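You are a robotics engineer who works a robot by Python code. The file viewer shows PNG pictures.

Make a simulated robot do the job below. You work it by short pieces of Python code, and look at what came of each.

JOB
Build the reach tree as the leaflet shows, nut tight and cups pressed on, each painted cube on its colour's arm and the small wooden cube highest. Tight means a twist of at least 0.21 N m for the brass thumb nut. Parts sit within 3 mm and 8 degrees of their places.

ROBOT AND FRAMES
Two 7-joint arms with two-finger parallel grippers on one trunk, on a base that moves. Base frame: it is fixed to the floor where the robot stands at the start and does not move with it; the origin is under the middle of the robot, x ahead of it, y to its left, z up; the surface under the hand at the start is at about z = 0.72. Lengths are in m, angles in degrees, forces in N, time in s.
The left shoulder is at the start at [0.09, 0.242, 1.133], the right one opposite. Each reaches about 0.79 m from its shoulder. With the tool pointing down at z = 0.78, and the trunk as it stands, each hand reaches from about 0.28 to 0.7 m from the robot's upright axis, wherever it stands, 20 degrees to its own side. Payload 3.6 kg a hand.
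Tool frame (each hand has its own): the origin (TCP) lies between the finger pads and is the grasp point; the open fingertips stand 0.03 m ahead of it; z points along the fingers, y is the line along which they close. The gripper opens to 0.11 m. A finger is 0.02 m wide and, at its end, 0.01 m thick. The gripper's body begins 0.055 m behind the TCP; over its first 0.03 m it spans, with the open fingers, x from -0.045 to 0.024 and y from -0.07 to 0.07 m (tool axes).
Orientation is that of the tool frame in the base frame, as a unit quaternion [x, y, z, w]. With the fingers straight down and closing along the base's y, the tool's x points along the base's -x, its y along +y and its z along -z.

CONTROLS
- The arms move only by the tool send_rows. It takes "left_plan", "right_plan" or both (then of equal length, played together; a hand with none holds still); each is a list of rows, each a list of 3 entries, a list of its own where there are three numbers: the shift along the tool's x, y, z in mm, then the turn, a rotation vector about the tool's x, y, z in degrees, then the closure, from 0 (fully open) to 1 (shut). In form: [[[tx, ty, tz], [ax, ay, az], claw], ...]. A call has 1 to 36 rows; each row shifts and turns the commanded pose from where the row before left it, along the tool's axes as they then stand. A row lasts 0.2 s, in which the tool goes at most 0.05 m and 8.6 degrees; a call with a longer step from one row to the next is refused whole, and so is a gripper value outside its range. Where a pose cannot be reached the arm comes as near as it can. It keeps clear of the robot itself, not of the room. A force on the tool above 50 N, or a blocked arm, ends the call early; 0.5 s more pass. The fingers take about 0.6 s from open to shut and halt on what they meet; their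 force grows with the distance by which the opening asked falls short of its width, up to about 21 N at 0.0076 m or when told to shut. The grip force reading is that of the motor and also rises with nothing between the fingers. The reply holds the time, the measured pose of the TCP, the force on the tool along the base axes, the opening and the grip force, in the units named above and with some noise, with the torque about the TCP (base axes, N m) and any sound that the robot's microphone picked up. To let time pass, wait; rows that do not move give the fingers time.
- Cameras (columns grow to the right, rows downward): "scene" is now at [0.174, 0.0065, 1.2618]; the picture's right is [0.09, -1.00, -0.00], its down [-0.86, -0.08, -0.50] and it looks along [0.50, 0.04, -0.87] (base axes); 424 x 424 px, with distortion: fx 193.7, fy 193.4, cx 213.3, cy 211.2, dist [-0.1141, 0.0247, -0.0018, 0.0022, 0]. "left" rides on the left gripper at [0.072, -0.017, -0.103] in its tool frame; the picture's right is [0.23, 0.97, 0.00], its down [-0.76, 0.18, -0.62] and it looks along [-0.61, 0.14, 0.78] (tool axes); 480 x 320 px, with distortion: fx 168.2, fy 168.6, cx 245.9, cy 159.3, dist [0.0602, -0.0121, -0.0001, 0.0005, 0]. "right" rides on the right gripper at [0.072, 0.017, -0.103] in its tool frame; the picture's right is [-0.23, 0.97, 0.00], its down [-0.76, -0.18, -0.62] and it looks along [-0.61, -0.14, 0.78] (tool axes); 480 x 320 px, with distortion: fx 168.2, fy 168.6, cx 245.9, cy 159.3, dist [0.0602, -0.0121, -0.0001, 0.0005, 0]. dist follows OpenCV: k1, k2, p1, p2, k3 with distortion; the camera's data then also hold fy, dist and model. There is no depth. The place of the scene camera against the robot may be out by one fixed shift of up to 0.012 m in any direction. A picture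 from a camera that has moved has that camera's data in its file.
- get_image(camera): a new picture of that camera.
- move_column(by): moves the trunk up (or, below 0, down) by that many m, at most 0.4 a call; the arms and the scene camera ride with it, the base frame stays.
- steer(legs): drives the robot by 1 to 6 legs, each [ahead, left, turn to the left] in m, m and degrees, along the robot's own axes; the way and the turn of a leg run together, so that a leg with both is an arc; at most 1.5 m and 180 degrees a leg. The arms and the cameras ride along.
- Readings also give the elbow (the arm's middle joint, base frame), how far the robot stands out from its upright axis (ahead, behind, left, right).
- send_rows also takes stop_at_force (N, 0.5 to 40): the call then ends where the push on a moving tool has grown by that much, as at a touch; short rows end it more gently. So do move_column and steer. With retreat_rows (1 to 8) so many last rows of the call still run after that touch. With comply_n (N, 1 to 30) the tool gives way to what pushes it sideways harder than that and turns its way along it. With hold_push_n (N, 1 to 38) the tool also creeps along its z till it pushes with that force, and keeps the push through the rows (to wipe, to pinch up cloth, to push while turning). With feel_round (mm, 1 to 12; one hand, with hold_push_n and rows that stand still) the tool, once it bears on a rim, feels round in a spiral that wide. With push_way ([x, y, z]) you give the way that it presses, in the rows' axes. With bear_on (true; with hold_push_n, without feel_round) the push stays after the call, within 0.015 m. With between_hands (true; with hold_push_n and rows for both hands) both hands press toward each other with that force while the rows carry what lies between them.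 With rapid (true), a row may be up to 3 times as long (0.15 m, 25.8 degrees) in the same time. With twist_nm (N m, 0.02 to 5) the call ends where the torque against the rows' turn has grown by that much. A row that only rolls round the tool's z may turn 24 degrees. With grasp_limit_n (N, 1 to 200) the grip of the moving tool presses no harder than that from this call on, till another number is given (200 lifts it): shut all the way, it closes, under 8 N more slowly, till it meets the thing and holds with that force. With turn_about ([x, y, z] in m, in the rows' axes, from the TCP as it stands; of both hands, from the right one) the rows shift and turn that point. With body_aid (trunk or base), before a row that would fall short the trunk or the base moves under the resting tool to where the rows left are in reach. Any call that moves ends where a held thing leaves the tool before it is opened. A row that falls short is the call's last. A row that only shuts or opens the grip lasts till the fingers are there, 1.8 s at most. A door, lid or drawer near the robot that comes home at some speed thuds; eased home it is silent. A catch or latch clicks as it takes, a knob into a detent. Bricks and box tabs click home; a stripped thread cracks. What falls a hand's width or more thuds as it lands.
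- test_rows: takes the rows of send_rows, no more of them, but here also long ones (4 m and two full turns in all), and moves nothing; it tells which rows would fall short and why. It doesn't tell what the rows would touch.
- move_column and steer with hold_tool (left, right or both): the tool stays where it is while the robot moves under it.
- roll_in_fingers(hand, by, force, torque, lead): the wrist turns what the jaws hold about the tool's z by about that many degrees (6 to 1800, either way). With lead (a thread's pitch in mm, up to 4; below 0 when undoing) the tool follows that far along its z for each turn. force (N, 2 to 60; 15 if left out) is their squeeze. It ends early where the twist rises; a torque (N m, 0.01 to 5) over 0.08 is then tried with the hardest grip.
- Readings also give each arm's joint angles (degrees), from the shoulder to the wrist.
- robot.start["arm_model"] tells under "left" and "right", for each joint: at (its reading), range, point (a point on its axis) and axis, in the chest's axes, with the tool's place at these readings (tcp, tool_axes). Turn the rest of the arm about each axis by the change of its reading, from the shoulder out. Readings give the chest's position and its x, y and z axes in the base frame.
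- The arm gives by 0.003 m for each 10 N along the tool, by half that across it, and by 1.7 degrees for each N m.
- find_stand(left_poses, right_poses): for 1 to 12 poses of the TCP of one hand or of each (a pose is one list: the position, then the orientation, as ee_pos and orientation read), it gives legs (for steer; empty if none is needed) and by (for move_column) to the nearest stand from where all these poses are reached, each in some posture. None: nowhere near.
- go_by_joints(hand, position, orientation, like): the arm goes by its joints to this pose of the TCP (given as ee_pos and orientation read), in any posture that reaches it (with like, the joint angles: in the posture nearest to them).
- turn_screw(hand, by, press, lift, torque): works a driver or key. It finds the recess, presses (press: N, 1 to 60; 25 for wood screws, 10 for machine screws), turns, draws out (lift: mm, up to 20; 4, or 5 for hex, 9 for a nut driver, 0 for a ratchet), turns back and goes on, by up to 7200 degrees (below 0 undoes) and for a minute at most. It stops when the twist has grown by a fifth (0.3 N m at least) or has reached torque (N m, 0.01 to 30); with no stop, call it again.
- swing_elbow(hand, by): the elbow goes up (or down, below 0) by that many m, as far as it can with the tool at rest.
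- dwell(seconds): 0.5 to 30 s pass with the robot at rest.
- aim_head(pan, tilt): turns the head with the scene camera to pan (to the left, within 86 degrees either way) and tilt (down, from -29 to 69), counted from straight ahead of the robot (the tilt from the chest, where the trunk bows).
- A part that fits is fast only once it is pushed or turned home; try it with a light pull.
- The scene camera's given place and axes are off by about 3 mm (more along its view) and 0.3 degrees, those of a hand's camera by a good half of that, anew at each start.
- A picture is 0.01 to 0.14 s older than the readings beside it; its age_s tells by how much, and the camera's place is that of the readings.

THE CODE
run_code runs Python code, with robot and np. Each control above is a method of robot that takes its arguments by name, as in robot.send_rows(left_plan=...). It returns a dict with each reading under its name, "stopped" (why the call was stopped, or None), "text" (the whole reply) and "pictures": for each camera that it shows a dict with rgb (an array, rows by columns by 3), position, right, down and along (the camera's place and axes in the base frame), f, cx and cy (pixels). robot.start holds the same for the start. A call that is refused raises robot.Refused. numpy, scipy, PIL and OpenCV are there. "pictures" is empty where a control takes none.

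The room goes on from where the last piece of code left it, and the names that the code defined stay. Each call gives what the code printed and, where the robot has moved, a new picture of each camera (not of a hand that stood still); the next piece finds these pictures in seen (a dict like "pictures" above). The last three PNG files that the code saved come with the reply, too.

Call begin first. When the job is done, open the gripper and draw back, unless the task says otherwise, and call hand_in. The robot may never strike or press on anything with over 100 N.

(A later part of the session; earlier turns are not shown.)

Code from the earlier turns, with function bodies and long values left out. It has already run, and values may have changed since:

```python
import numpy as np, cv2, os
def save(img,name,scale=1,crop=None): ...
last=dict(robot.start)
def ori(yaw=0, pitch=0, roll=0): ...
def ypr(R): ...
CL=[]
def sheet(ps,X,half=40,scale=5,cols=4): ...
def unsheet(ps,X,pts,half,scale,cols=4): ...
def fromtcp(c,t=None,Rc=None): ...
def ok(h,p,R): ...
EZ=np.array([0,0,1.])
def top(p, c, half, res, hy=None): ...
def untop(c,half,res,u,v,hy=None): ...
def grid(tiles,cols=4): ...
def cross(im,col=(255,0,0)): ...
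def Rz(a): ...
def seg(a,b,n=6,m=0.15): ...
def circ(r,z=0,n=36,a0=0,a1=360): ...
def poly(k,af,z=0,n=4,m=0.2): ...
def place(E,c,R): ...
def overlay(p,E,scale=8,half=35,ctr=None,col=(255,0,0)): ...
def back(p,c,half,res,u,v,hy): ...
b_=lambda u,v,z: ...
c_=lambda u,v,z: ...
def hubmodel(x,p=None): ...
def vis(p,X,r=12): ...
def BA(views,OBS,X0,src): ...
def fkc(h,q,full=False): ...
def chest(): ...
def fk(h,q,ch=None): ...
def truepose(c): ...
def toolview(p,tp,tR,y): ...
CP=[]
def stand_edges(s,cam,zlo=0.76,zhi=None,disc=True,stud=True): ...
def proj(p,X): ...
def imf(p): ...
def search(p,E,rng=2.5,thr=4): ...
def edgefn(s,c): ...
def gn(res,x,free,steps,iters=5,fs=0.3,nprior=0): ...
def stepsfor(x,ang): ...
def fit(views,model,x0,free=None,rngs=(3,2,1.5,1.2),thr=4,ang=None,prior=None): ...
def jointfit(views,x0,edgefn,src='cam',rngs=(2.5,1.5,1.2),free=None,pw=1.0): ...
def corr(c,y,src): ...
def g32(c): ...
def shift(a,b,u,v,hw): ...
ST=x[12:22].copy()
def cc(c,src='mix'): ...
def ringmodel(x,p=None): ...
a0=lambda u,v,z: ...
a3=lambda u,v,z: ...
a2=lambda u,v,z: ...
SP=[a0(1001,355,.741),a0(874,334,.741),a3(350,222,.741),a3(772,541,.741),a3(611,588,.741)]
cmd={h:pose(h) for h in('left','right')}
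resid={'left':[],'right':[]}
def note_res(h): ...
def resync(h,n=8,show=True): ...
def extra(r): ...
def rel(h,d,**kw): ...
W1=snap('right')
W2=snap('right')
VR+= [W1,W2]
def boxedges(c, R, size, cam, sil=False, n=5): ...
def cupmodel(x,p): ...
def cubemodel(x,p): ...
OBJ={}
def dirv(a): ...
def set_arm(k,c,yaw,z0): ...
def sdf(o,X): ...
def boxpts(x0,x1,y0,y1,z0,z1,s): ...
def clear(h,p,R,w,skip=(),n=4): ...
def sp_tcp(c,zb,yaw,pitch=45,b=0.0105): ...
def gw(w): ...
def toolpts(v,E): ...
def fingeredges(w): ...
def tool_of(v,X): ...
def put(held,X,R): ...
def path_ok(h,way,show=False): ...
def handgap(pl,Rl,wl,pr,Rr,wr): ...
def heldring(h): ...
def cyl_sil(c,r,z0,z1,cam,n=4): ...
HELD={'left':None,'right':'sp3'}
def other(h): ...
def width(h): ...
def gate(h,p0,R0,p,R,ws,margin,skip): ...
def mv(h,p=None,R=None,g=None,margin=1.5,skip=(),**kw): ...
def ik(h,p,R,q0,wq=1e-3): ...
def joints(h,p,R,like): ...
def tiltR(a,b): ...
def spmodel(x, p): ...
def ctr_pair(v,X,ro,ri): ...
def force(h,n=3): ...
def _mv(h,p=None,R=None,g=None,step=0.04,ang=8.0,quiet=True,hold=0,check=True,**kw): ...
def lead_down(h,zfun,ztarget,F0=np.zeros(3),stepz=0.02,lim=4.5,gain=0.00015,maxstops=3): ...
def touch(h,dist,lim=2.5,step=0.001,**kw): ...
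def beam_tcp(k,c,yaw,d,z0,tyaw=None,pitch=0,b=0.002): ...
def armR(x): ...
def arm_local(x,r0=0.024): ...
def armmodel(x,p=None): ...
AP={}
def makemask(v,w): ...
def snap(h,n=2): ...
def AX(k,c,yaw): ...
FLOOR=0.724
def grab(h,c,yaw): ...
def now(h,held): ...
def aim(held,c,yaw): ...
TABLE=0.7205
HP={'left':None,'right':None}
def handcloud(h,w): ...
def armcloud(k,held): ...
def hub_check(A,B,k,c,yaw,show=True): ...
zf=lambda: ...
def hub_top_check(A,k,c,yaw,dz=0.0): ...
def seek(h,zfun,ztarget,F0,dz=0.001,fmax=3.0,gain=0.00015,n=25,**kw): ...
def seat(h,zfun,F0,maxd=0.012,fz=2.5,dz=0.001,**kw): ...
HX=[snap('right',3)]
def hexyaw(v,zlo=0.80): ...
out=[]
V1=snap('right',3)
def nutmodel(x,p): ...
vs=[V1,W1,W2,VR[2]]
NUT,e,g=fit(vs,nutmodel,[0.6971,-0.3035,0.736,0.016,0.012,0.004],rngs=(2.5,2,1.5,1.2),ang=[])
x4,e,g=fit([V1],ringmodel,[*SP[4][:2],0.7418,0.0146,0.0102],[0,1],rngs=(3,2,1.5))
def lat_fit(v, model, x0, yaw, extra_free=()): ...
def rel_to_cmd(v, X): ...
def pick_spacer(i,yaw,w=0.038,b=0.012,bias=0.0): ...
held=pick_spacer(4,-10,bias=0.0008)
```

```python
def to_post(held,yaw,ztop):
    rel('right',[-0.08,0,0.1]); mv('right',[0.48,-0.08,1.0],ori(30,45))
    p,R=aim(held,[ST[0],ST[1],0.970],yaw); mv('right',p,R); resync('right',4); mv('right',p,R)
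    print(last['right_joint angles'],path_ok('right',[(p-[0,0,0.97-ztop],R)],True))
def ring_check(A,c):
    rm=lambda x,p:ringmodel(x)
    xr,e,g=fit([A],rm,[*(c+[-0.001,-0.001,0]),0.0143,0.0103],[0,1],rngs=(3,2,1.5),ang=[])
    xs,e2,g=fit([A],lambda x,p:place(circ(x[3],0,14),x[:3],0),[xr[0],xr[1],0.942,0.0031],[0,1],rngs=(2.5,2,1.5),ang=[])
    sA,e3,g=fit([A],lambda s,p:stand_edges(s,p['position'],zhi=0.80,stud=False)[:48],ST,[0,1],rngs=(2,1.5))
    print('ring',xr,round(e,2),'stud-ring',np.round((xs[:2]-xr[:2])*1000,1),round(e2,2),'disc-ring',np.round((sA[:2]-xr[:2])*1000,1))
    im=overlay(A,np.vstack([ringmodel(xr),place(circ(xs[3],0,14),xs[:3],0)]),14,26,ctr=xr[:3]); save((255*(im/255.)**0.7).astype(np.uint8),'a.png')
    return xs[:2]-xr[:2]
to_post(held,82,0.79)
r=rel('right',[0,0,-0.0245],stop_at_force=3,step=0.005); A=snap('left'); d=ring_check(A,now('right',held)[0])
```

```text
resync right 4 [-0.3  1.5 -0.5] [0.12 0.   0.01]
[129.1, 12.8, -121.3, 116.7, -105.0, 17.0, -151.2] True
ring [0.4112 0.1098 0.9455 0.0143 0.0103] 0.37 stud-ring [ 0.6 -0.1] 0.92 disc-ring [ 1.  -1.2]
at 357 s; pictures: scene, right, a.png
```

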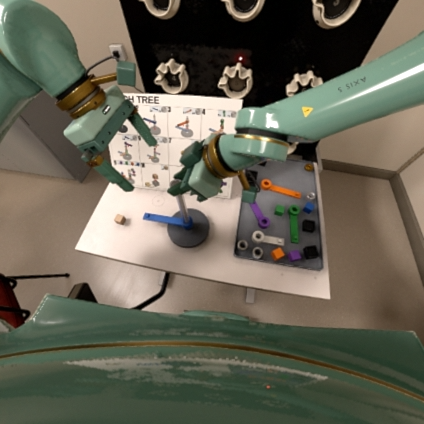

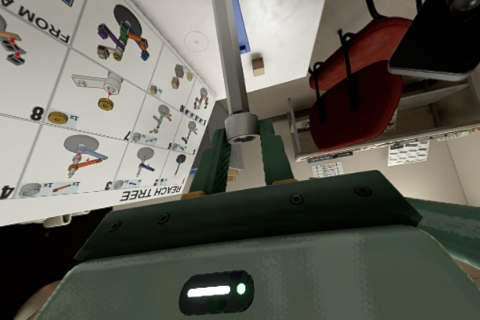

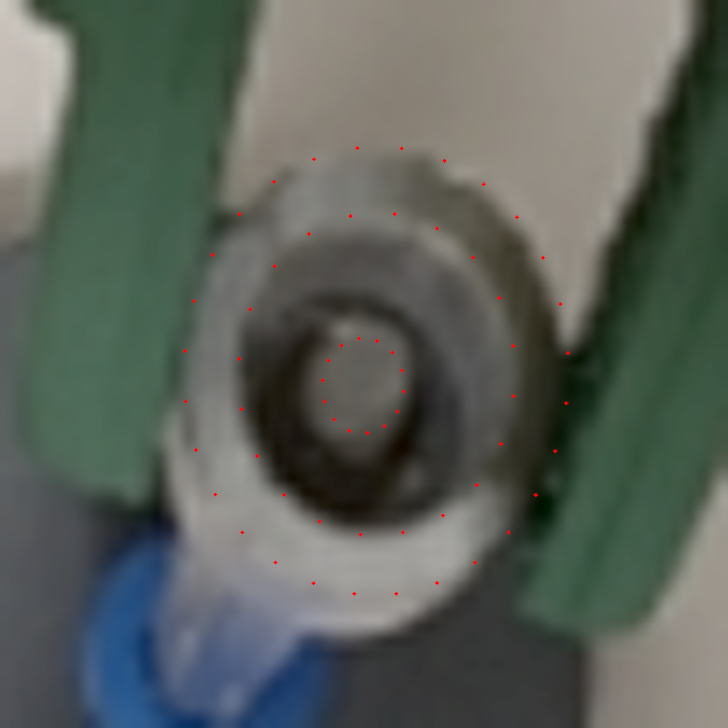

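```python
rel('right',[0.0006,-0.0007,0]); F0,_=force('right',6); print(F0)
okk=seek('right',zf,0.935,F0,dz=0.002,n=16); print(okk)
if okk: okk=lead_down('right',zf,0.798,F0,stepz=0.02,lim=5,maxstops=5)
if okk and seat('right',zf,F0,fz=2.0):
    mv('right',g=gw(0.046),hold=2,margin=-5); HELD['right']=None; OBJ['sp4']=[('c',ST[:2],0.0148,0.774,0.792)]
    rel('right',-dirv(82)*0.04+[0,0,0.04],margin=-3,skip=('sp4',)); B=snap('right')
    x,u,e=lat_fit(B,spmodel,[ST[0],ST[1],0.792,0,0,0.0148,0.0102,0.0175],82); print(x[:3],e)
    save(overlay(B,spmodel(x,B),8,50),'a.png')
```

```text
[-0.5  0.9 -0.4]
0.9455 [411.5  94.1] [ 0.1 -1.5 -0.4] [0.01 0.01 0.  ]
0.9435 [411.6  93.9] [ 0.8 -0.9 -0.2] [-0.02 -0.01  0.01]
0.9415 [411.7  93.8] [ 0.1 -1.9  0. ] [ 0.01 -0.01  0.  ]
0.9395 [411.7  93.5] [-0.7 -0.9  0.3] [-0.01  0.03  0.01]
0.9375 [411.6  93.3] [-1.7 -1.5  0.4] [-0.03  0.05  0.06]
0.9355 [411.3  93.1] [-0.1  0.8 -0.2] [0.03 0.02 0.03]
0.935 [411.3  93.1] [-0.4 -1.   1.2] [-0.02  0.03  0.01]
True
0.915 [-2.5  1.1  1.7] [0.11 0.09 0.02]
0.895 [ 0.8 -1.3  0.3] [-0.02  0.05 -0.02]
0.875 [ 0.5 -0.8  0.5] [0.04 0.01 0.02]
0.855 [ 0.4 -0.7  0.7] [ 0.01 -0.01  0.  ]
0.835 [ 1.1 -0.2  0.1] [-0.01  0.01  0.03]
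0.815 [ 0.3 -1.   0.7] [ 0.    0.   -0.03]
0.798 [-0.1 -1.1  0. ] [0.02 0.01 0.02]
0.797 [ 0.5 -0.9  0.3] | 0.796 [-0.1 -1.4 -0.1] | 0.795 [0.6 0.1 2.3] | 
[0.4123 0.1089 0.7936] 0.41904510332980116
at 389 s; pictures: scene, right, a.png
```

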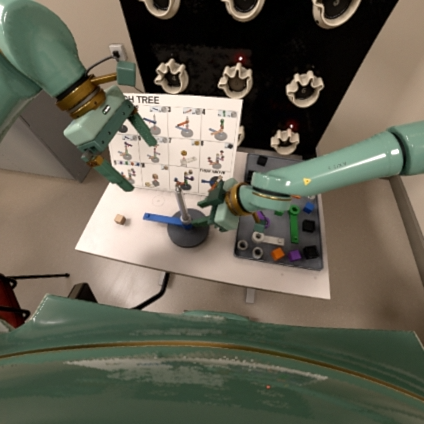

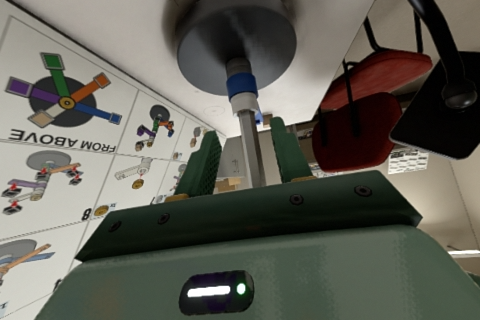

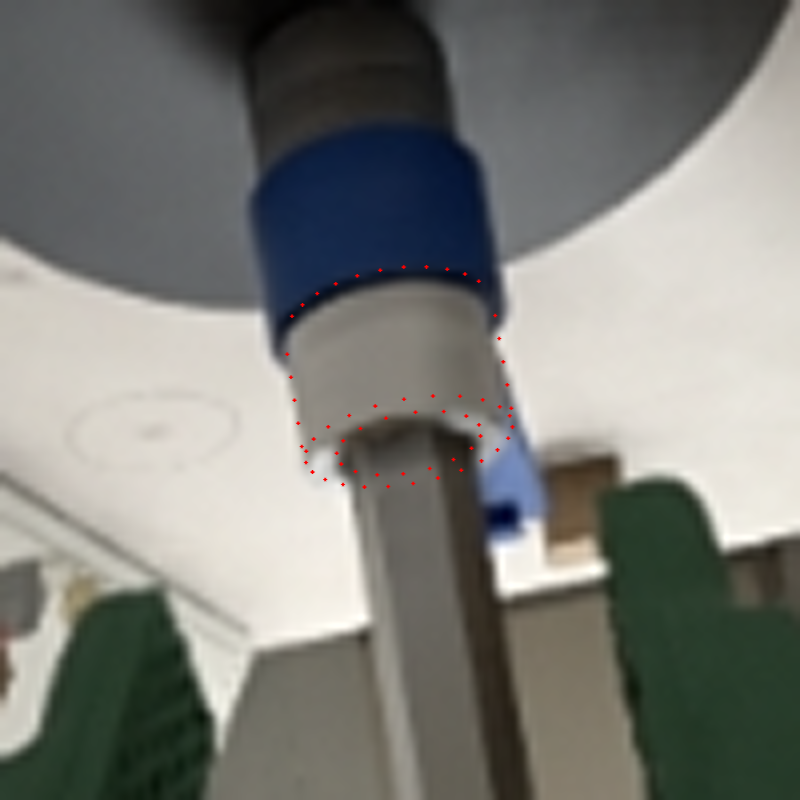

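```python
OBJ['sp4']=[('c',ST[:2],0.0148,0.774,0.7935)]
mv('right',[0.425,0.02,0.95],ori(84,45)); print(last['right_joint angles'])
for yaw in(105,125,144):
    p,R=sp_tcp(ST,0.93,yaw); mv('right',p-dirv(yaw)*0.035,R); print(yaw,last['right_joint angles'],last['right_elbow'])
resync('right',3)
for i in range(5):
    r=rel('right',[0,0,-0.026],step=0.008); e=resid['right'][-1]
    print(np.round(cmd['right'][0][2],3),np.round(e[:3]*1000,1),np.round(np.degrees(e[3:]),2),last['right_joint angles'],clear('right',*cmd['right'],0.046,n=1))
rel('right',[0,0,0.13])
```

```text
[134.1, 17.6, -138.4, 120.8, -111.0, -0.5, -144.5]
105 [140.3, -0.8, -147.0, 105.1, -128.5, -34.7, -112.2] [0.3458, -0.2227, 1.3124]
125 [134.1, -4.3, -146.5, 87.7, -140.0, -59.0, -101.4] [0.3654, -0.2011, 1.2806]
144 [125.7, -9.5, -143.0, 68.1, -144.6, -83.6, -94.9] [0.3787, -0.1717, 1.2367]
resync right 3 [-0.1  0.6 -2.3] [-0.39 -0.1  -0.03]
0.933 [-1.8 -1.2 -0.2] [ 0.03 -0.01 -0.04] [122.6, -10.0, -144.0, 67.4, -146.0, -81.3, -97.3] [(20.9, 'fing', 'post')]
0.907 [-1.2  0.2  0.9] [ 0.03 -0.01 -0.04] [119.2, -10.8, -145.0, 65.6, -147.2, -79.7, -99.1] [(20.9, 'fing', 'post')]
0.881 [-1.3 -1.7  0.5] [ 0.03 -0.01 -0.04] [114.9, -9.8, -142.9, 64.0, -152.5, -77.9, -98.6] [(20.9, 'fing', 'post')]
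0.855 [-0.5 -1.3  0.2] [ 0.13 -0.05 -0.08] [111.2, -10.5, -144.0, 61.5, -153.6, -76.9, -100.2] [(20.9, 'fing', 'post')]
0.829 [-0.4 -0.9 -0.7] [ 0.17  0.05 -0.07] [106.9, -11.6, -145.0, 57.6, -154.5, -76.9, -101.3] [(20.9, 'fing', 'post')]
at 401 s; pictures: scene, right
```

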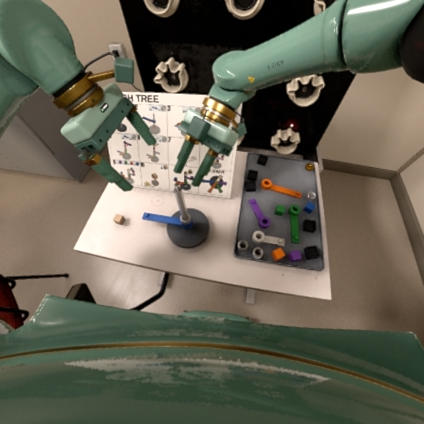

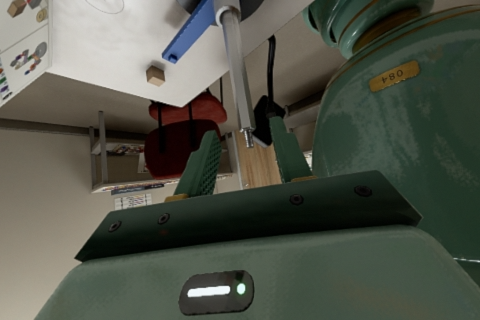

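```python
mv('right',[0.44,0.03,0.97],ori(110,45)); mv('right',[0.425,0.0,0.95],ori(84,45)); print(last['right_joint angles'])
mv('right',[0.45,-0.12,0.95],ori(20,20),g=gw(0.05)); print(last['right_joint angles']); mv('right',[0.52,-0.19,0.92],ori(-105,0)); print(last['right_joint angles'])
def pick_beam(k,d,w=0.036):
    x0=AX(k,[*AP[k][:2],0.744],AP[k][3]); p,R=beam_tcp(k,x0,x0[3],d,FLOOR,b=0.0015)
    mv('right',p-dirv(x0[3])*-0.0+[0,0,0.06],R,g=gw(0.05)); resync('right',4); v=snap('right')
    x,e,g=fit([v],armmodel,x0,[0,1,3],ang=[3,4,5]); print(k,x[:4],e); x[:2]=(x[:2]+rel_to_cmd(v,x)[:2])/2
    p,R=beam_tcp(k,x,x[3],d,FLOOR,b=0.0015); print(clear('right',p,R,w,(k,'floor','table'),2))
    mv('right',p+[0,0,0.03],R,g=gw(w),skip=(k,)); mv('right',p+[0,0,0.005],R,skip=(k,),hold=1)
    r=mv('right',p,R,skip=(k,'floor','table'),stop_at_force=2.5,step=0.002)
    if r['stopped']: rel('right',[0,0,0.001],margin=-5)
    if cmd['right'][0][2]>p[2]+0.003: return None
    mv('right',g=1.0,hold=2,margin=-3,skip=(k,),quiet=False); HELD['right']=k; hd=grab('right',x,x[3]); v2=snap('right')
    rel('right',[0,0,0.04],margin=-3); v3=snap('right')
    save(np.hstack([overlay(v,armmodel(x),5,(70,85))]+[cv2.resize(q['rgb'][30:200,190:290],None,fx=5,fy=5,interpolation=cv2.INTER_CUBIC) for q in(v2,v3)]),'a.png'); return hd
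held=pick_beam('orange',0.038)
```

```text
[135.7, 20.8, -140.7, 122.2, -148.0, -3.2, -108.4]
[141.3, 27.6, -135.5, 128.7, -111.5, 51.3, -115.3]
[121.0, 35.6, -121.8, 99.7, -99.6, 80.6, -40.7]
right t 410.4 p [ 0.585  -0.1726  0.8123] yaw/tilt [-105.    -0.    -0.3] F [-1.1, 0.2, 1.3] T [0.0, 0.01, 0.02] w 0.0501 gf 0.0 stop None
   err [-2.  -1.5 -3.2] [0.1 0.2 0. ]
resync right 4 [-0.6 -1.6 -1.2] [ 0.28  0.08 -0.13]
orange [   0.5978   -0.1348    0.744  -105.0143] 0.1771031457378764
[(39.8, 'fing', 'cube_green'), (51.5, 'fing', 'green')]
right t 414.3 p [ 0.5889 -0.1701  0.7552] yaw/tilt [-105.    -0.1   -0.2] F [0.8, -0.9, 0.5] T [-0.02, 0.01, 0.04] w 0.0209 gf 20.7 stop None
   err [ 1.   1.8 -0.3] [0.2 0.1 0.1]
at 416 s; pictures: scene, right, a.png
```

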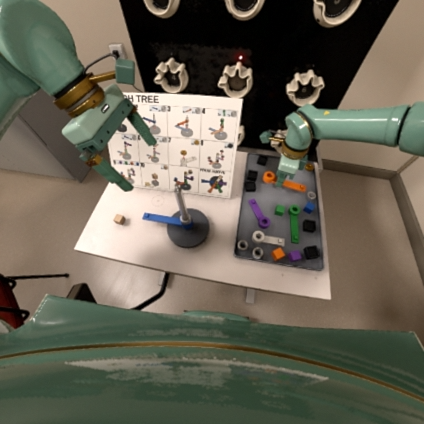

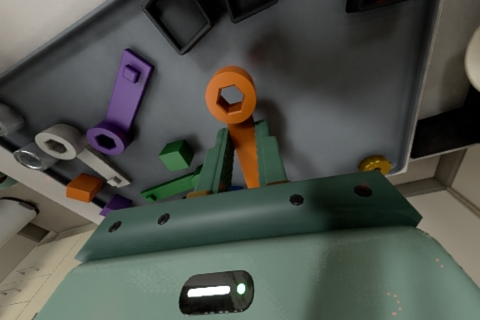

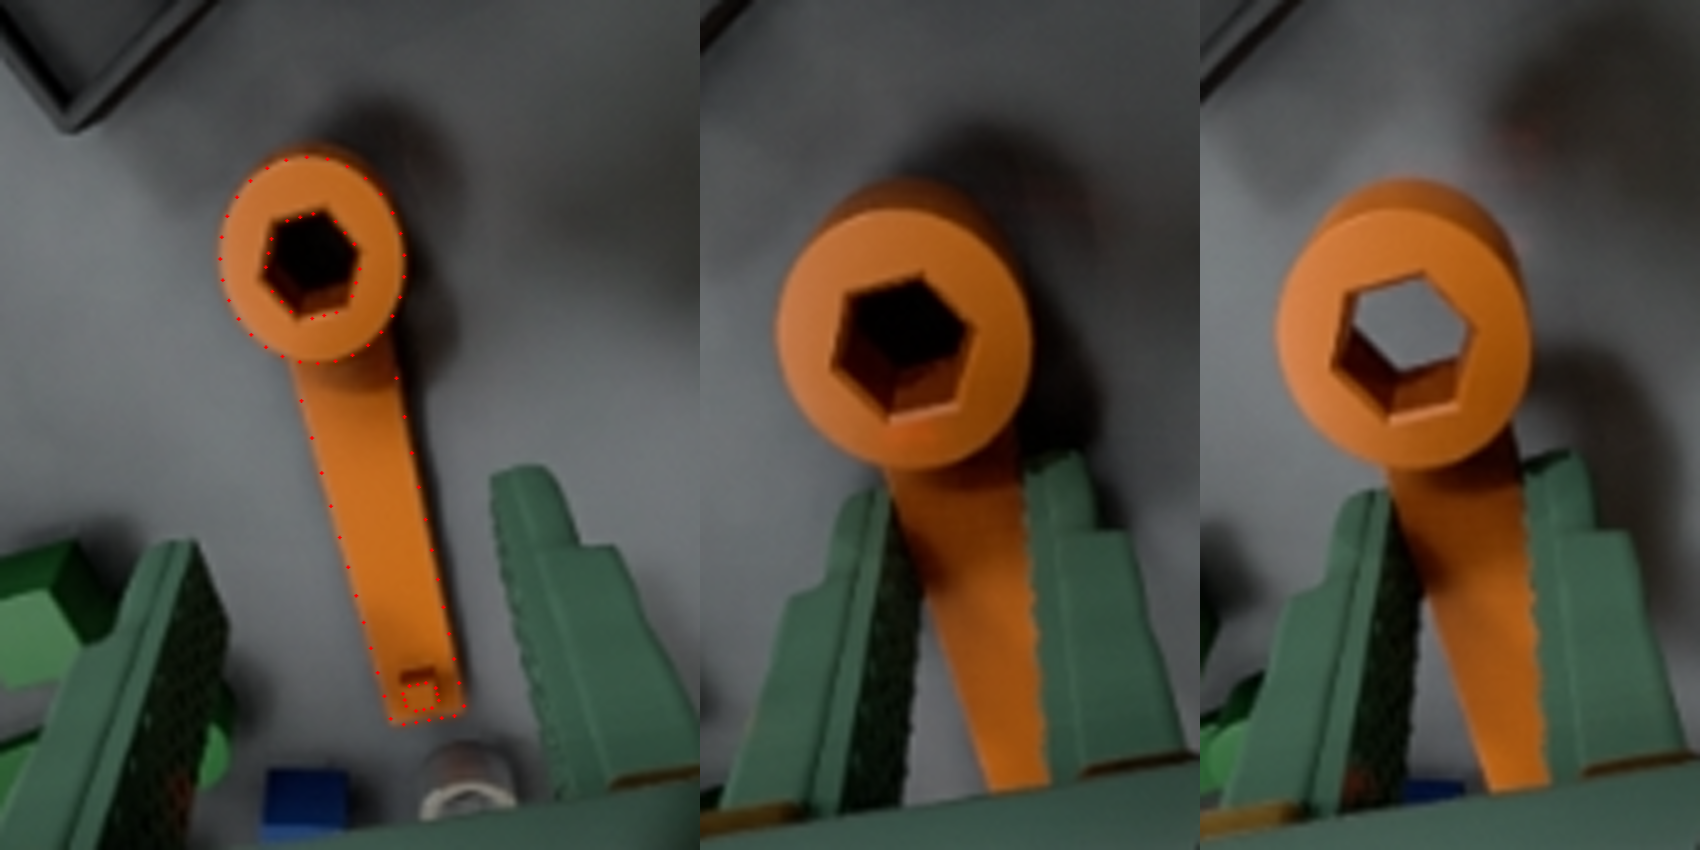

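```python
def stage_arm(k,held,cx=0.312,cy=0.005):
    HP['right']=armcloud(k,held)
    mv('right',[0.48,-0.17,0.86]); mv('right',[0.45,-0.16,0.86],ori(-185,0))
    p,R=aim(held,[cx,cy,TABLE+0.02],85)
    mv('right',[0.36,-0.11,0.86],R); mv('right',p+[0,0,0.06]); resync('right',4); mv('right',p+[0,0,0.005],hold=1)
    r=touch('right',0.010); print('tip z',cmd['right'][0][2]-0.03)
    if not(r['stopped'] and cmd['right'][0][2]<p[2]+0.0035): return None
    mv('right',g=gw(0.04),hold=2,margin=-10,skip=(k,)); c,yaw,_=now('right',held); HELD['right']=None; HP['right']=None
    set_arm(k,c,yaw,TABLE); rel('right',[0,0,0.07],margin=-3,skip=(k,)); v=snap('right')
    x,e,g=fit([v],armmodel,AX(k,[c[0],c[1],TABLE+0.0195],yaw),[0,1,3],ang=[3,4,5]); print(c,yaw,x[:4],e)
    save(overlay(v,armmodel(x),5,(70,80)),'a.png'); return x
xb=stage_arm('orange',held)
if xb is not None:
    mv('right',[0.36,-0.11,0.88]); mv('right',[0.44,-0.16,0.92],ori(-185,0)); mv('right',R=ori(-90,0)); mv('right',R=ori(0,10)); mv('right',[0.42,-0.05,0.92],ori(60,45))
    p,R=sp_tcp(xb,TABLE,xb[3]); mv('right',p+[0.02,0,0.1],R,g=gw(0.05)); mv('right',p+[0,0,0.03],R,skip=('orange',)); resync('right',4); print(last['right_joint angles'])
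    V1=snap('right'); x1,u,e=lat_fit(V1,armmodel,xb,xb[3]); print(u,e,rel_to_cmd(V1,x1))
    save(overlay(V1,np.vstack([armmodel(x1),toolpts(V1,fingeredges(0.05))]),8,(60,50),ctr=xb[:3]+[0,0.0,0.01]),'b.png')
```

```text
resync right 4 [-0.1  0.5  0.4] [0.05 0.09 0.03]
right t 427.2 p [0.3154 0.0435 0.7512] yaw/tilt [85.2 -0.1  0.1] F [0.4, 1.4, 1.6] T [-0.05, 0.05, 0.02] w 0.0209 gf 20.8 stop stopped in row 8 (right hand): the force on the tool changed by as much as was asked; the commanded pose now lies on the row's line, as far along as the tool got
   err [0.1 0.6 0. ] [-0.1 -0.   0.2]
touch True [-0.6  0.7  1.1] [-0.03  0.01 -0.01]
tip z 0.7212
[0.312  0.005  0.7397] 85.03222990805853 [ 0.3127  0.0072  0.74   85.1494] 0.38973400389449225
right t 431.9 p [ 0.3564 -0.1086  0.8781] yaw/tilt [85.2 -0.   0.2] F [-0.4, 0.6, 0.3] T [0.03, 0.03, 0.02] w 0.04 gf 0.0 stop None
   err [-3.6  1.4 -1.9] [-0.   0.1  0.2]
resync right 4 [-0.2  1.2 -0.7] [-0.   -0.13  0.15]
[82.2, 35.7, -119.3, 127.7, -164.5, 34.3, -152.5]
[ 0.0011 -0.0003] 0.35606827865866586 [0.3106 0.0076 0.7387]
at 445 s; pictures: scene, right, a.png, b.png
```

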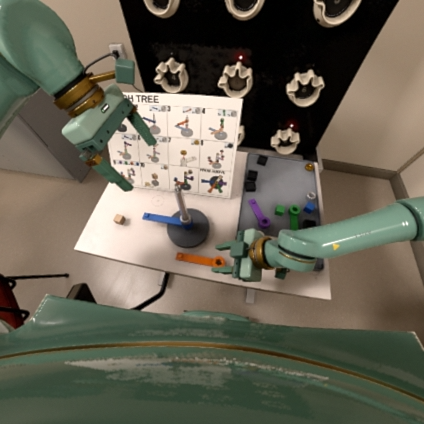

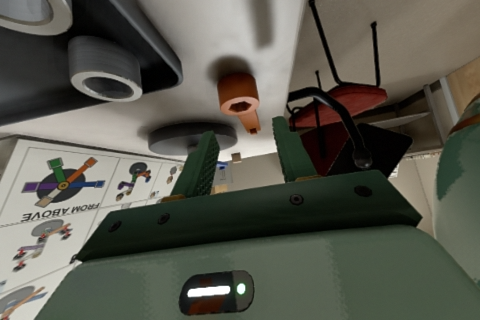

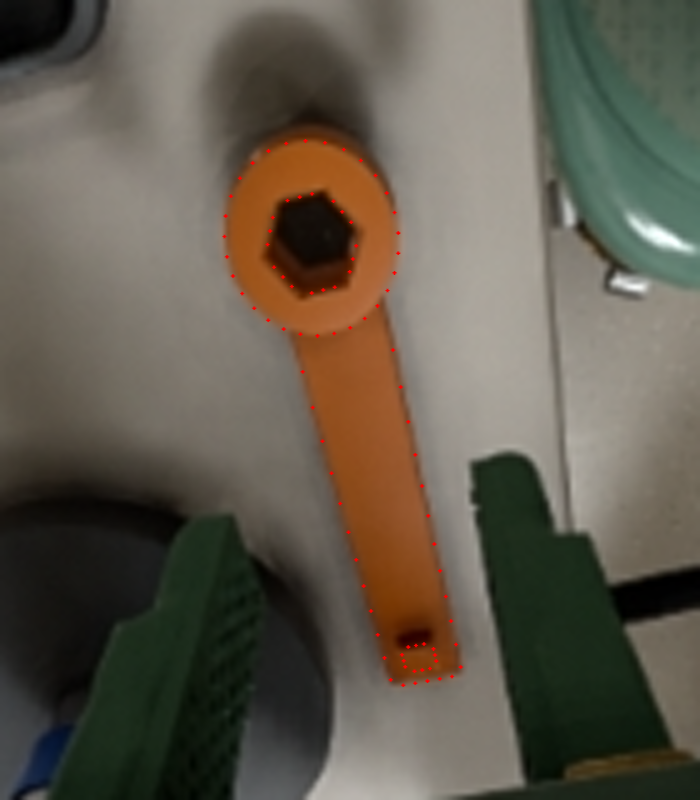

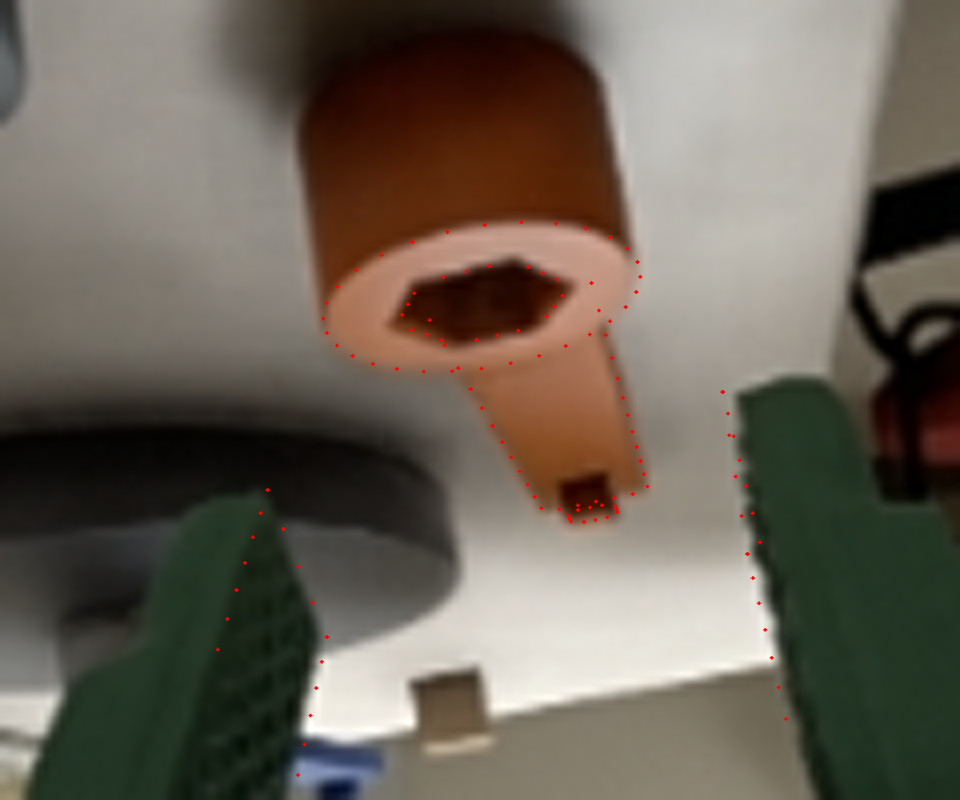

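```python
xb=AX('orange',[0.3113,0.0066,0.7395],85.1)
p,R=sp_tcp(xb,0.7195,xb[3],b=0.0115)
mv('right',p+[0,0,0.015],R,skip=('orange',)); r=mv('right',p,R,skip=('orange',),stop_at_force=4,step=0.004)
assert not r['stopped']
mv('right',g=1.0,hold=2,skip=('orange',),quiet=False); HELD['right']='orange'; held=grab('right',xb,xb[3]); HP['right']=armcloud('orange',held); V2=snap('right')
rel('right',[0,0,0.02],step=0.01,margin=-2); rel('right',[0,0,0.04]); V3=snap('right')
save(np.hstack([v['rgb'][90:170,200:290] for v in(V2,V3)]),'b.png',6)
mv('right',aim(held,[0.33,0.0,0.968],85)[0]); mv('right',*aim(held,[ST[0],ST[1]-0.03,0.968],100)); print(last['right_joint angles'])
p,R=aim(held,[ST[0],ST[1],0.968],144.1); mv('right',p,R); print(last['right_joint angles'],last['chest position'])
resid['right']=[]
for d in([0,0,0.003],[0,0,-0.003],[0,0,-0.003]): rel('right',d)
resync('right'); p,R=aim(held,[ST[0],ST[1],0.966],144.1); mv('right',p,R)
print(path_ok('right',[(p-[0,0,0.16],R)],True))
A=snap('left'); B=snap('right'); c,yaw,tl=now('right',held)
xa,e,g=fit([A],armmodel,AX('orange',c,yaw),[0,1,3],ang=[3,4,5]); print(c,yaw,tl,xa[:4],e)
sA,e,g=fit([A],lambda s,p:stand_edges(s,p['position'],zhi=0.80,stud=False)[:48],ST,[0,1],rngs=(2,1.5)); print(sA[:2],e)
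save(overlay(A,armmodel(xa),6,(90,70),ctr=c+dirv(144)*0.04),'a.png')
```

```text
right t 448.2 p [ 0.3099 -0.0087  0.7519] yaw/tilt [84.8 44.8  0.3] F [0.4, 1.5, 0.4] T [-0.01, 0.01, -0.02] w 0.0331 gf 20.5 stop None
   err [-0.2 -1.2 -0.3] [-0.1  0.2 -0.1]
[146.2, -1.6, -147.2, 110.7, -117.8, -31.8, -117.0]
[131.1, -10.7, -140.8, 74.3, -143.2, -79.4, -94.6] [0.0719, 0.0007, 1.1346]
resync right 3 [-0.8 -0.3 -1.7] [-0.14 -0.03 -0.34]
True
[0.4129 0.1088 0.966 ] 144.1 [0. 0.] [  0.4103   0.1101   0.966  143.5817] 0.30811823404701855
[0.4121 0.1087] 0.1428349756770964
at 460 s; pictures: scene, right, b.png, a.png
```

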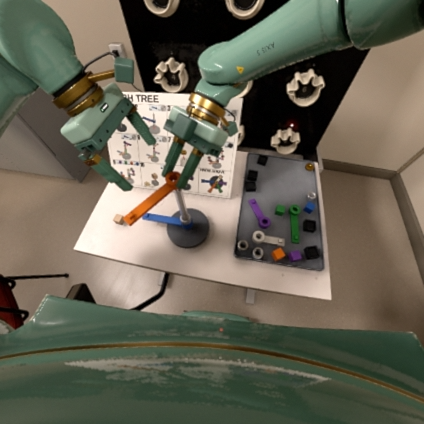

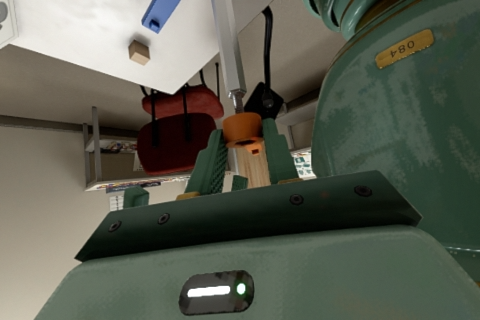

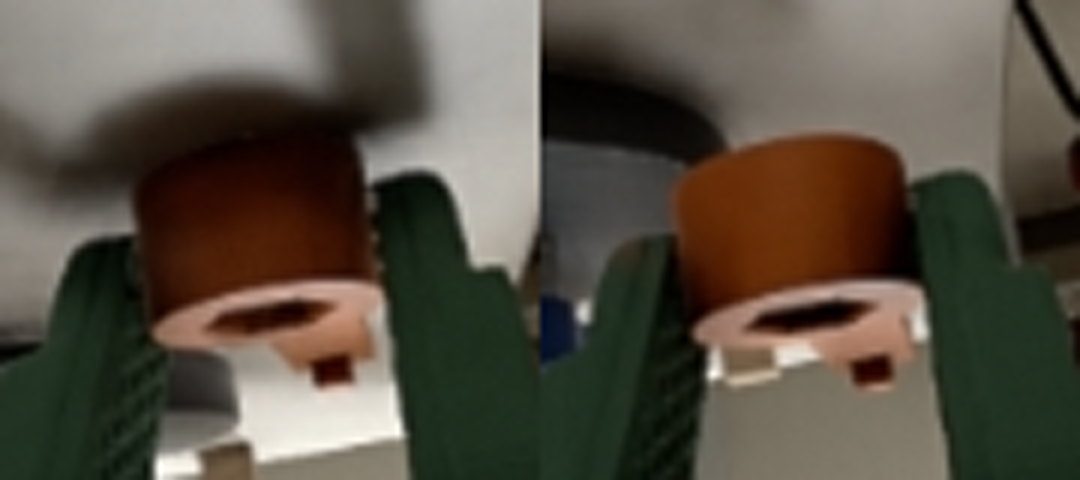

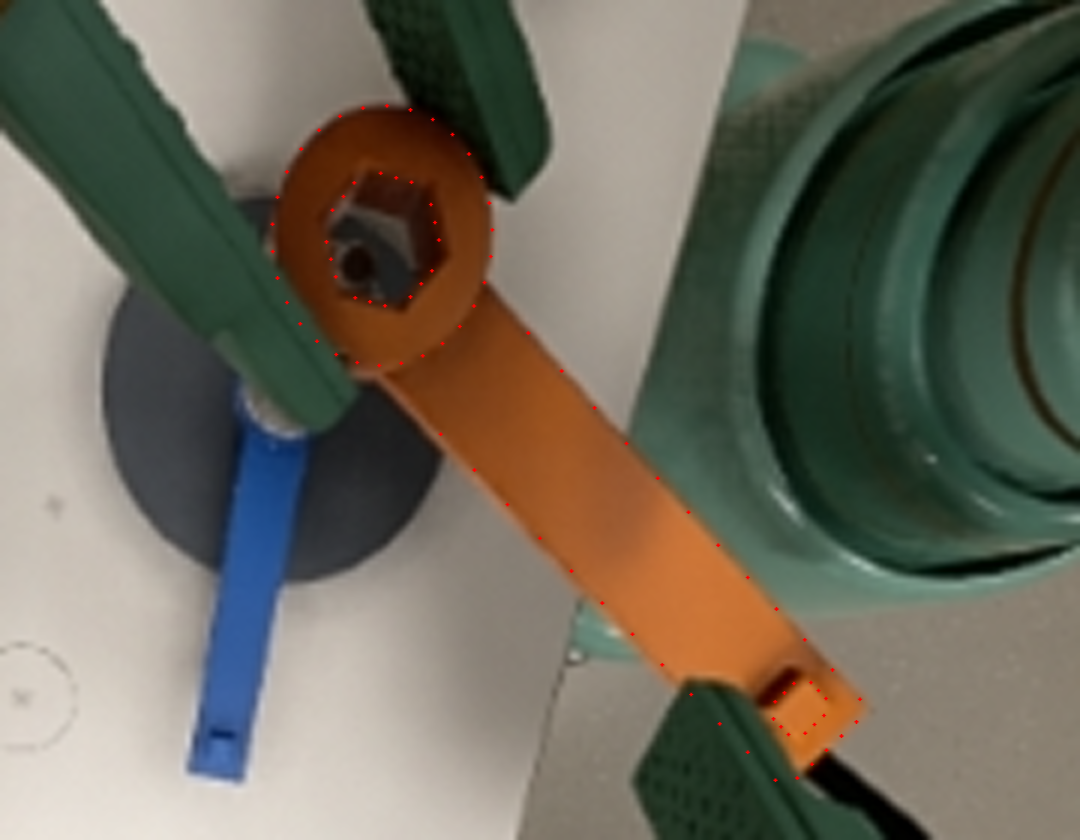

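```python
rel('right',[0.0015,-0.0009,0]); r=rel('right',[0,0,-0.0195],stop_at_force=3,step=0.005)
c,yaw,tl=now('right',held); print(c,force('right',5))
A=snap('left'); B=snap('right'); hub_check(A,B,'orange',c,yaw)
```

```text
[0.4144 0.1079 0.9465] (array([ 0.2, -0.3, -0.8]), array([-0.01, -0.03,  0.02]))
left: hub [  0.4114   0.1091   0.9465 143.4139] 0.2 stud-hub [-0.1 -1.2] 0.37 disc-hub [ 0.5 -0.6] 0.11
right: post-hub along [0.69 0.72] 1.0 0.19 0.14
at 464 s; pictures: scene, right, a.png
```

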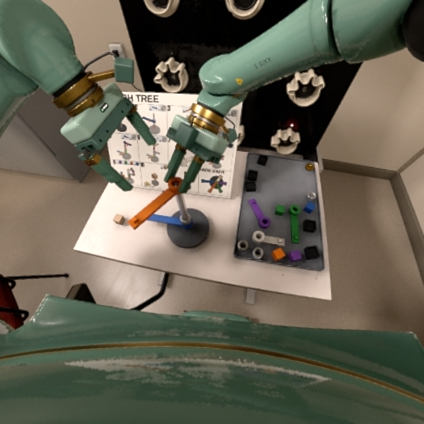

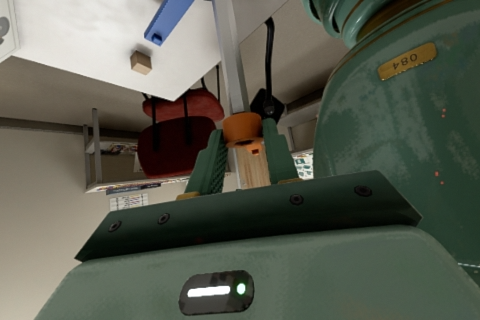

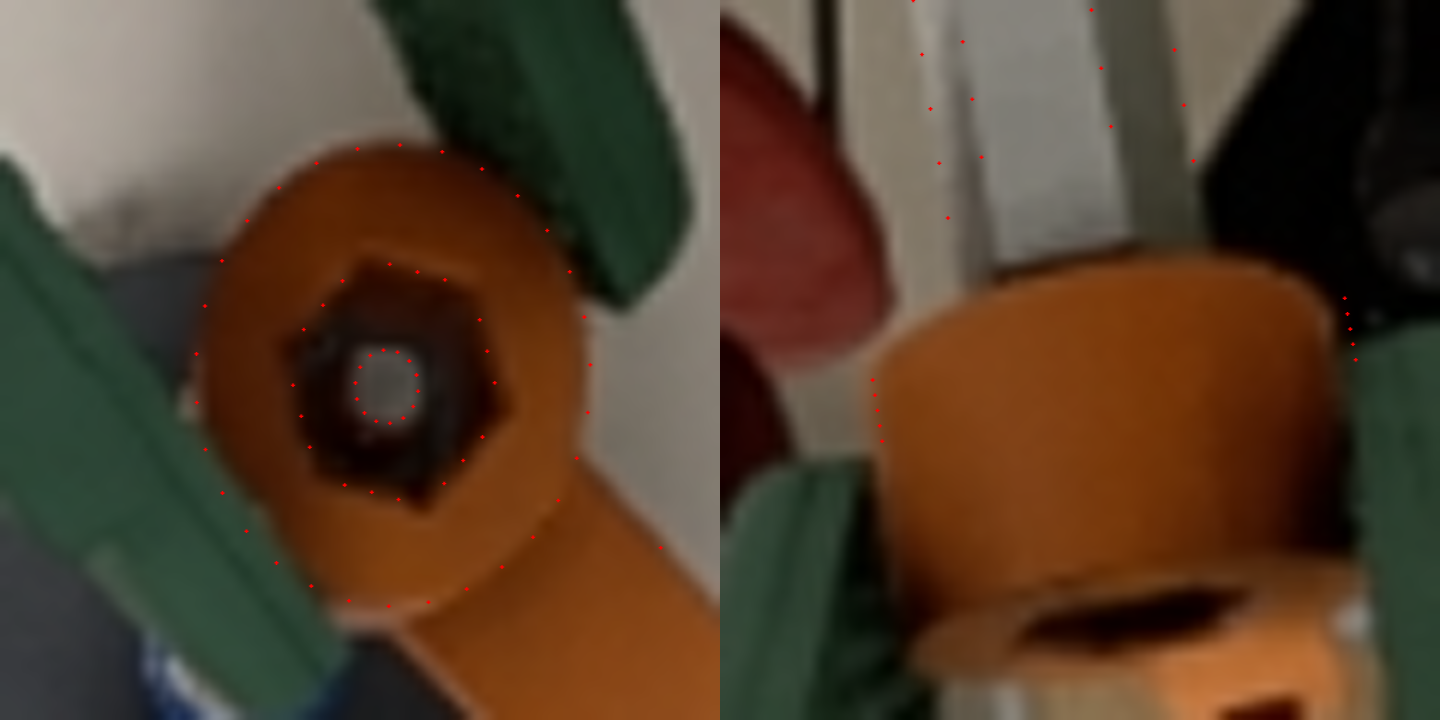

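```python
rel('right',[0.0004,0.0004,0]); F0=np.array([0.0,0.0,-0.7])
okk=seek('right',zf,0.933,F0,dz=0.0012,n=26); print(okk)
if okk: okk=lead_down('right',zf,0.818,F0,stepz=0.014,lim=5,maxstops=5)
print(okk,last['right_joint angles'])
B=snap('right'); save(B,'a.png',8,(190,70,300,170))
```

```text
0.9465 [426.3 100. ] [-0.1  0.   0.5] [ 0.   -0.04  0.03]
0.9453 [426.3 100. ] [ 0.2  0.4 -0.2] [-0.02 -0.02  0.  ]
0.9441 [426.3 100. ] [ 0.6  0.3 -0.5] [ 0.01  0.   -0.02]
0.9429 [426.3 100. ] [1.3 0.3 0.6] [ 0.   -0.07  0.04]
0.9417 [426.5 100.1] [-1.7 -0.3  1.1] [0.   0.05 0.02]
Traceback (most recent call last):
  File "code60", line 8, in seek
    rel(h,[*lat,z],margin=-5,**kw)
    ~~~^^^^^^^^^^^^^^^^^^^^^^^^^^^
  File "code26", line 28, in rel
    def rel(h,d,**kw): return mv(h,cmd[h][0]+np.array(d,float),**kw)
                              ~~^^^^^^^^^^^^^^^^^^^^^^^^^^^^^^^^^^^^
  File "code37", line 23, in mv
    gate(h,p0,R0,p,R,ws,margin,tuple(skip)+(HELD[h],))
    ~~~~^^^^^^^^^^^^^^^^^^^^^^^^^^^^^^^^^^^^^^^^^^^^^^
  File "code37", line 18, in gate
    if d<0.012: raise RuntimeError(f'hands {d} at {pi}')
                ^^^^^^^^^^^^^^^^^^^^^^^^^^^^^^^^^^^^^^^^
RuntimeError: hands 0.011998371916897895 at [0.4262 0.1    0.9532]
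at 470 s; pictures: scene, right
```

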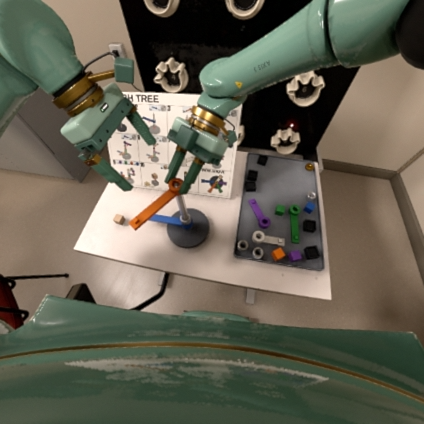

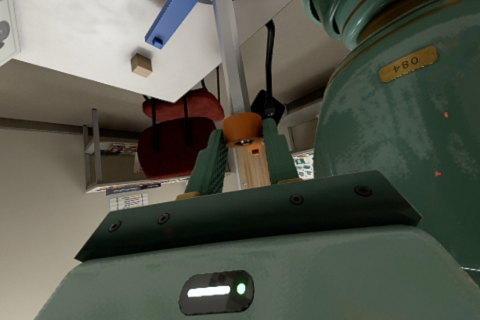

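```python
_mv('left',cmd['left'][0]+[0,0.03,0.0],step=0.015); rel('left',[0,0.04,0.0],step=0.02); print(last['chest position'],force('right'))
okk=seek('right',zf,0.933,F0,dz=0.0012,n=26); print(okk)
if okk: okk=lead_down('right',zf,0.818,F0,stepz=0.014,lim=5,maxstops=5)
print(okk,last['right_joint angles'])
B=snap('right'); save(B,'a.png',8,(190,70,300,170))
```

```text
[0.0718, 0.0001, 1.1345] (array([ 0. , -0.7,  0.7]), array([-0.01,  0.01, -0.01]))
0.9417 [426.5 100.1] [-0.3 -0.3 -0.2] [-0.04  0.02  0.02]
0.9405 [426.5 100.1] [-1.3 -1.1  3.5] [-0.04  0.09  0.02]
0.9405 [426.3  99.9] [-2.4 -1.4  2.1] [-0.02  0.1   0.02]
0.9403 [425.9  99.7] [ 0.5 -2.7  2. ] [-0.1  -0.01  0.04]
0.9401 [426.   99.3] [-1.4 -1.   2.8] [-0.03  0.1   0.01]
0.9399 [425.8  99.1] [-1.7 -0.5  2.4] [-0.04  0.05  0.05]
0.9397 [425.5  99.1] [ 0.1  0.1 -0.1] [ 0.02 -0.01  0.01]
0.9385 [425.5  99.1] [ 0.9 -0.1  1.1] [-0.05 -0.05  0.01]
0.9373 [425.7  99.1] [1.4 0.2 0.4] [-0.02 -0.04 -0.05]
0.9361 [425.9  99.1] [ 1.  -1.2  0.8] [-0.04  0.01  0.02]
0.9349 [426.   98.9] [-0.5  2.4  1.2] [0.06 0.02 0.01]
0.9337 [425.9  99.3] [0.1 0.  0.2] [-0.02 -0.05  0.01]
0.933 [425.9  99.3] [-0.9  0.3  0.5] [-0.03  0.02  0.  ]
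True
0.919 [-1.7 -1.3  0. ] [-0.05  0.06  0.05]
0.905 [0.6 2.  1.5] [-0.01 -0.02 -0.03]
0.891 [ 1.4 -0.9  0. ] [-0.01 -0.04 -0.02]
0.877 [-1.1  2.2  0.1] [ 0.04  0.   -0.02]
0.863 [0.5 2.  0.9] [ 0.03 -0.03 -0.05]
0.849 [-2.3 -0.8  0.3] [-0.02  0.02  0.04]
0.835 [-1.2 -0.4  1.2] [-0.07  0.04  0.  ]
0.821 [ 0.8 -2.9  1. ] [-0.07 -0.04  0.04]
0.818 [ 1.  -1.1  0.1] [ 0.01 -0.02  0.  ]
True [109.0, -13.4, -144.7, 63.5, -154.2, -70.6, -103.4]
at 508 s; pictures: scene, right, left, a.png
```

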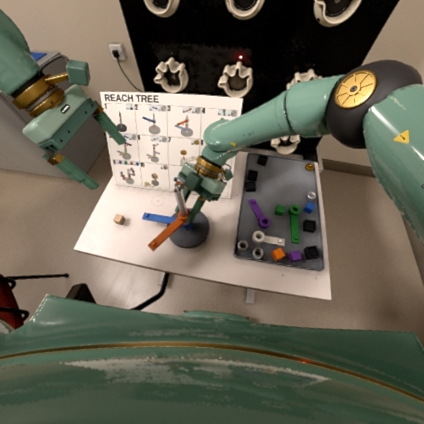

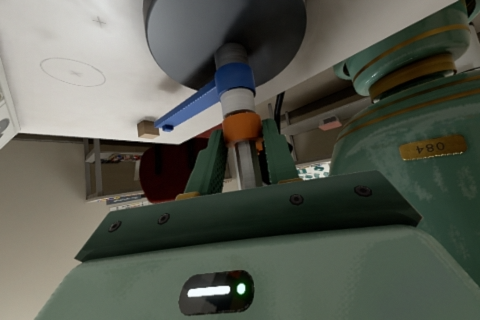

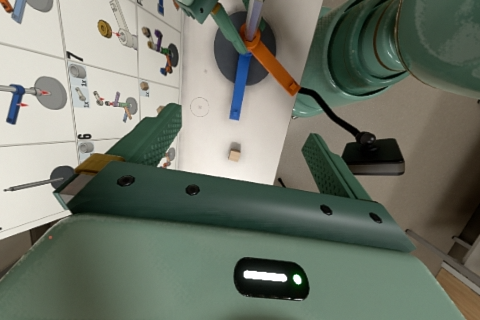

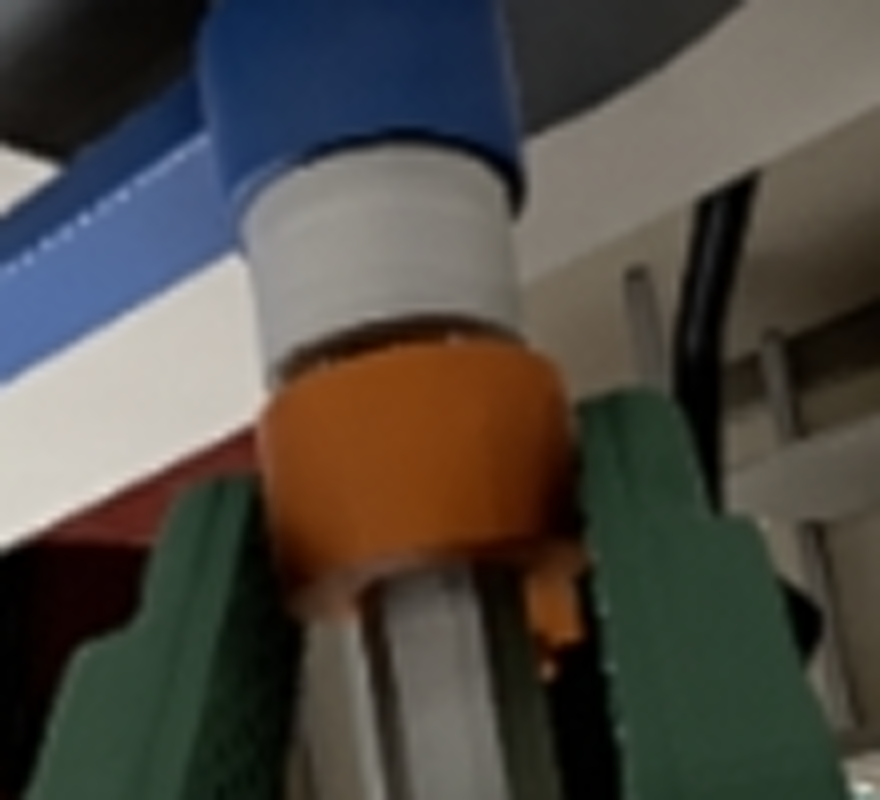

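```python
if seat('right',zf,F0):
    mv('right',g=gw(0.05),hold=2,margin=-5,skip=('orange',)); HELD['right']=None; HP['right']=None
    set_arm('orange',ST,144,0.793)
    rel('right',-dirv(144)*0.035+[0,0,0.04],margin=-3); B=snap('right'); A=snap('left')
    xo,e,g=fit([A,B],armmodel,AX('orange',[ST[0],ST[1],0.813],144),[0,1,2,3,5],ang=[3,4,5]); print(xo[:6],e)
    xa,e,g=fit([A,B],armmodel,AX('blue',[ST[0],ST[1],0.774],84.5),[0,1,2,3,5],ang=[3,4,5]); print(xa[:6],e)
    E=np.vstack([armmodel(xa),armmodel(xo)])
    save(np.hstack([overlay(A,E,7,55),overlay(B,E,7,55,ctr=xo[:3]+[0,0.03,-0.02])]),'a.png')
```

```text
0.817 [-1.2 -0.4  0.6] | 0.816 [-0.6 -0.7  0.1] | 0.815 [-2.3 -0.1  1.2] | 0.814 [ 0.7 -1.1  0.9] | 0.813 [ 2.6 -0.1  3.9] | 
[  0.4123   0.1096   0.8133 144.8716   0.       1.719 ] 0.32984958616119475
[ 0.4115  0.1106  0.7738 83.7552  0.      1.0962] 0.28119009485240753
at 518 s; pictures: scene, right, a.png
```

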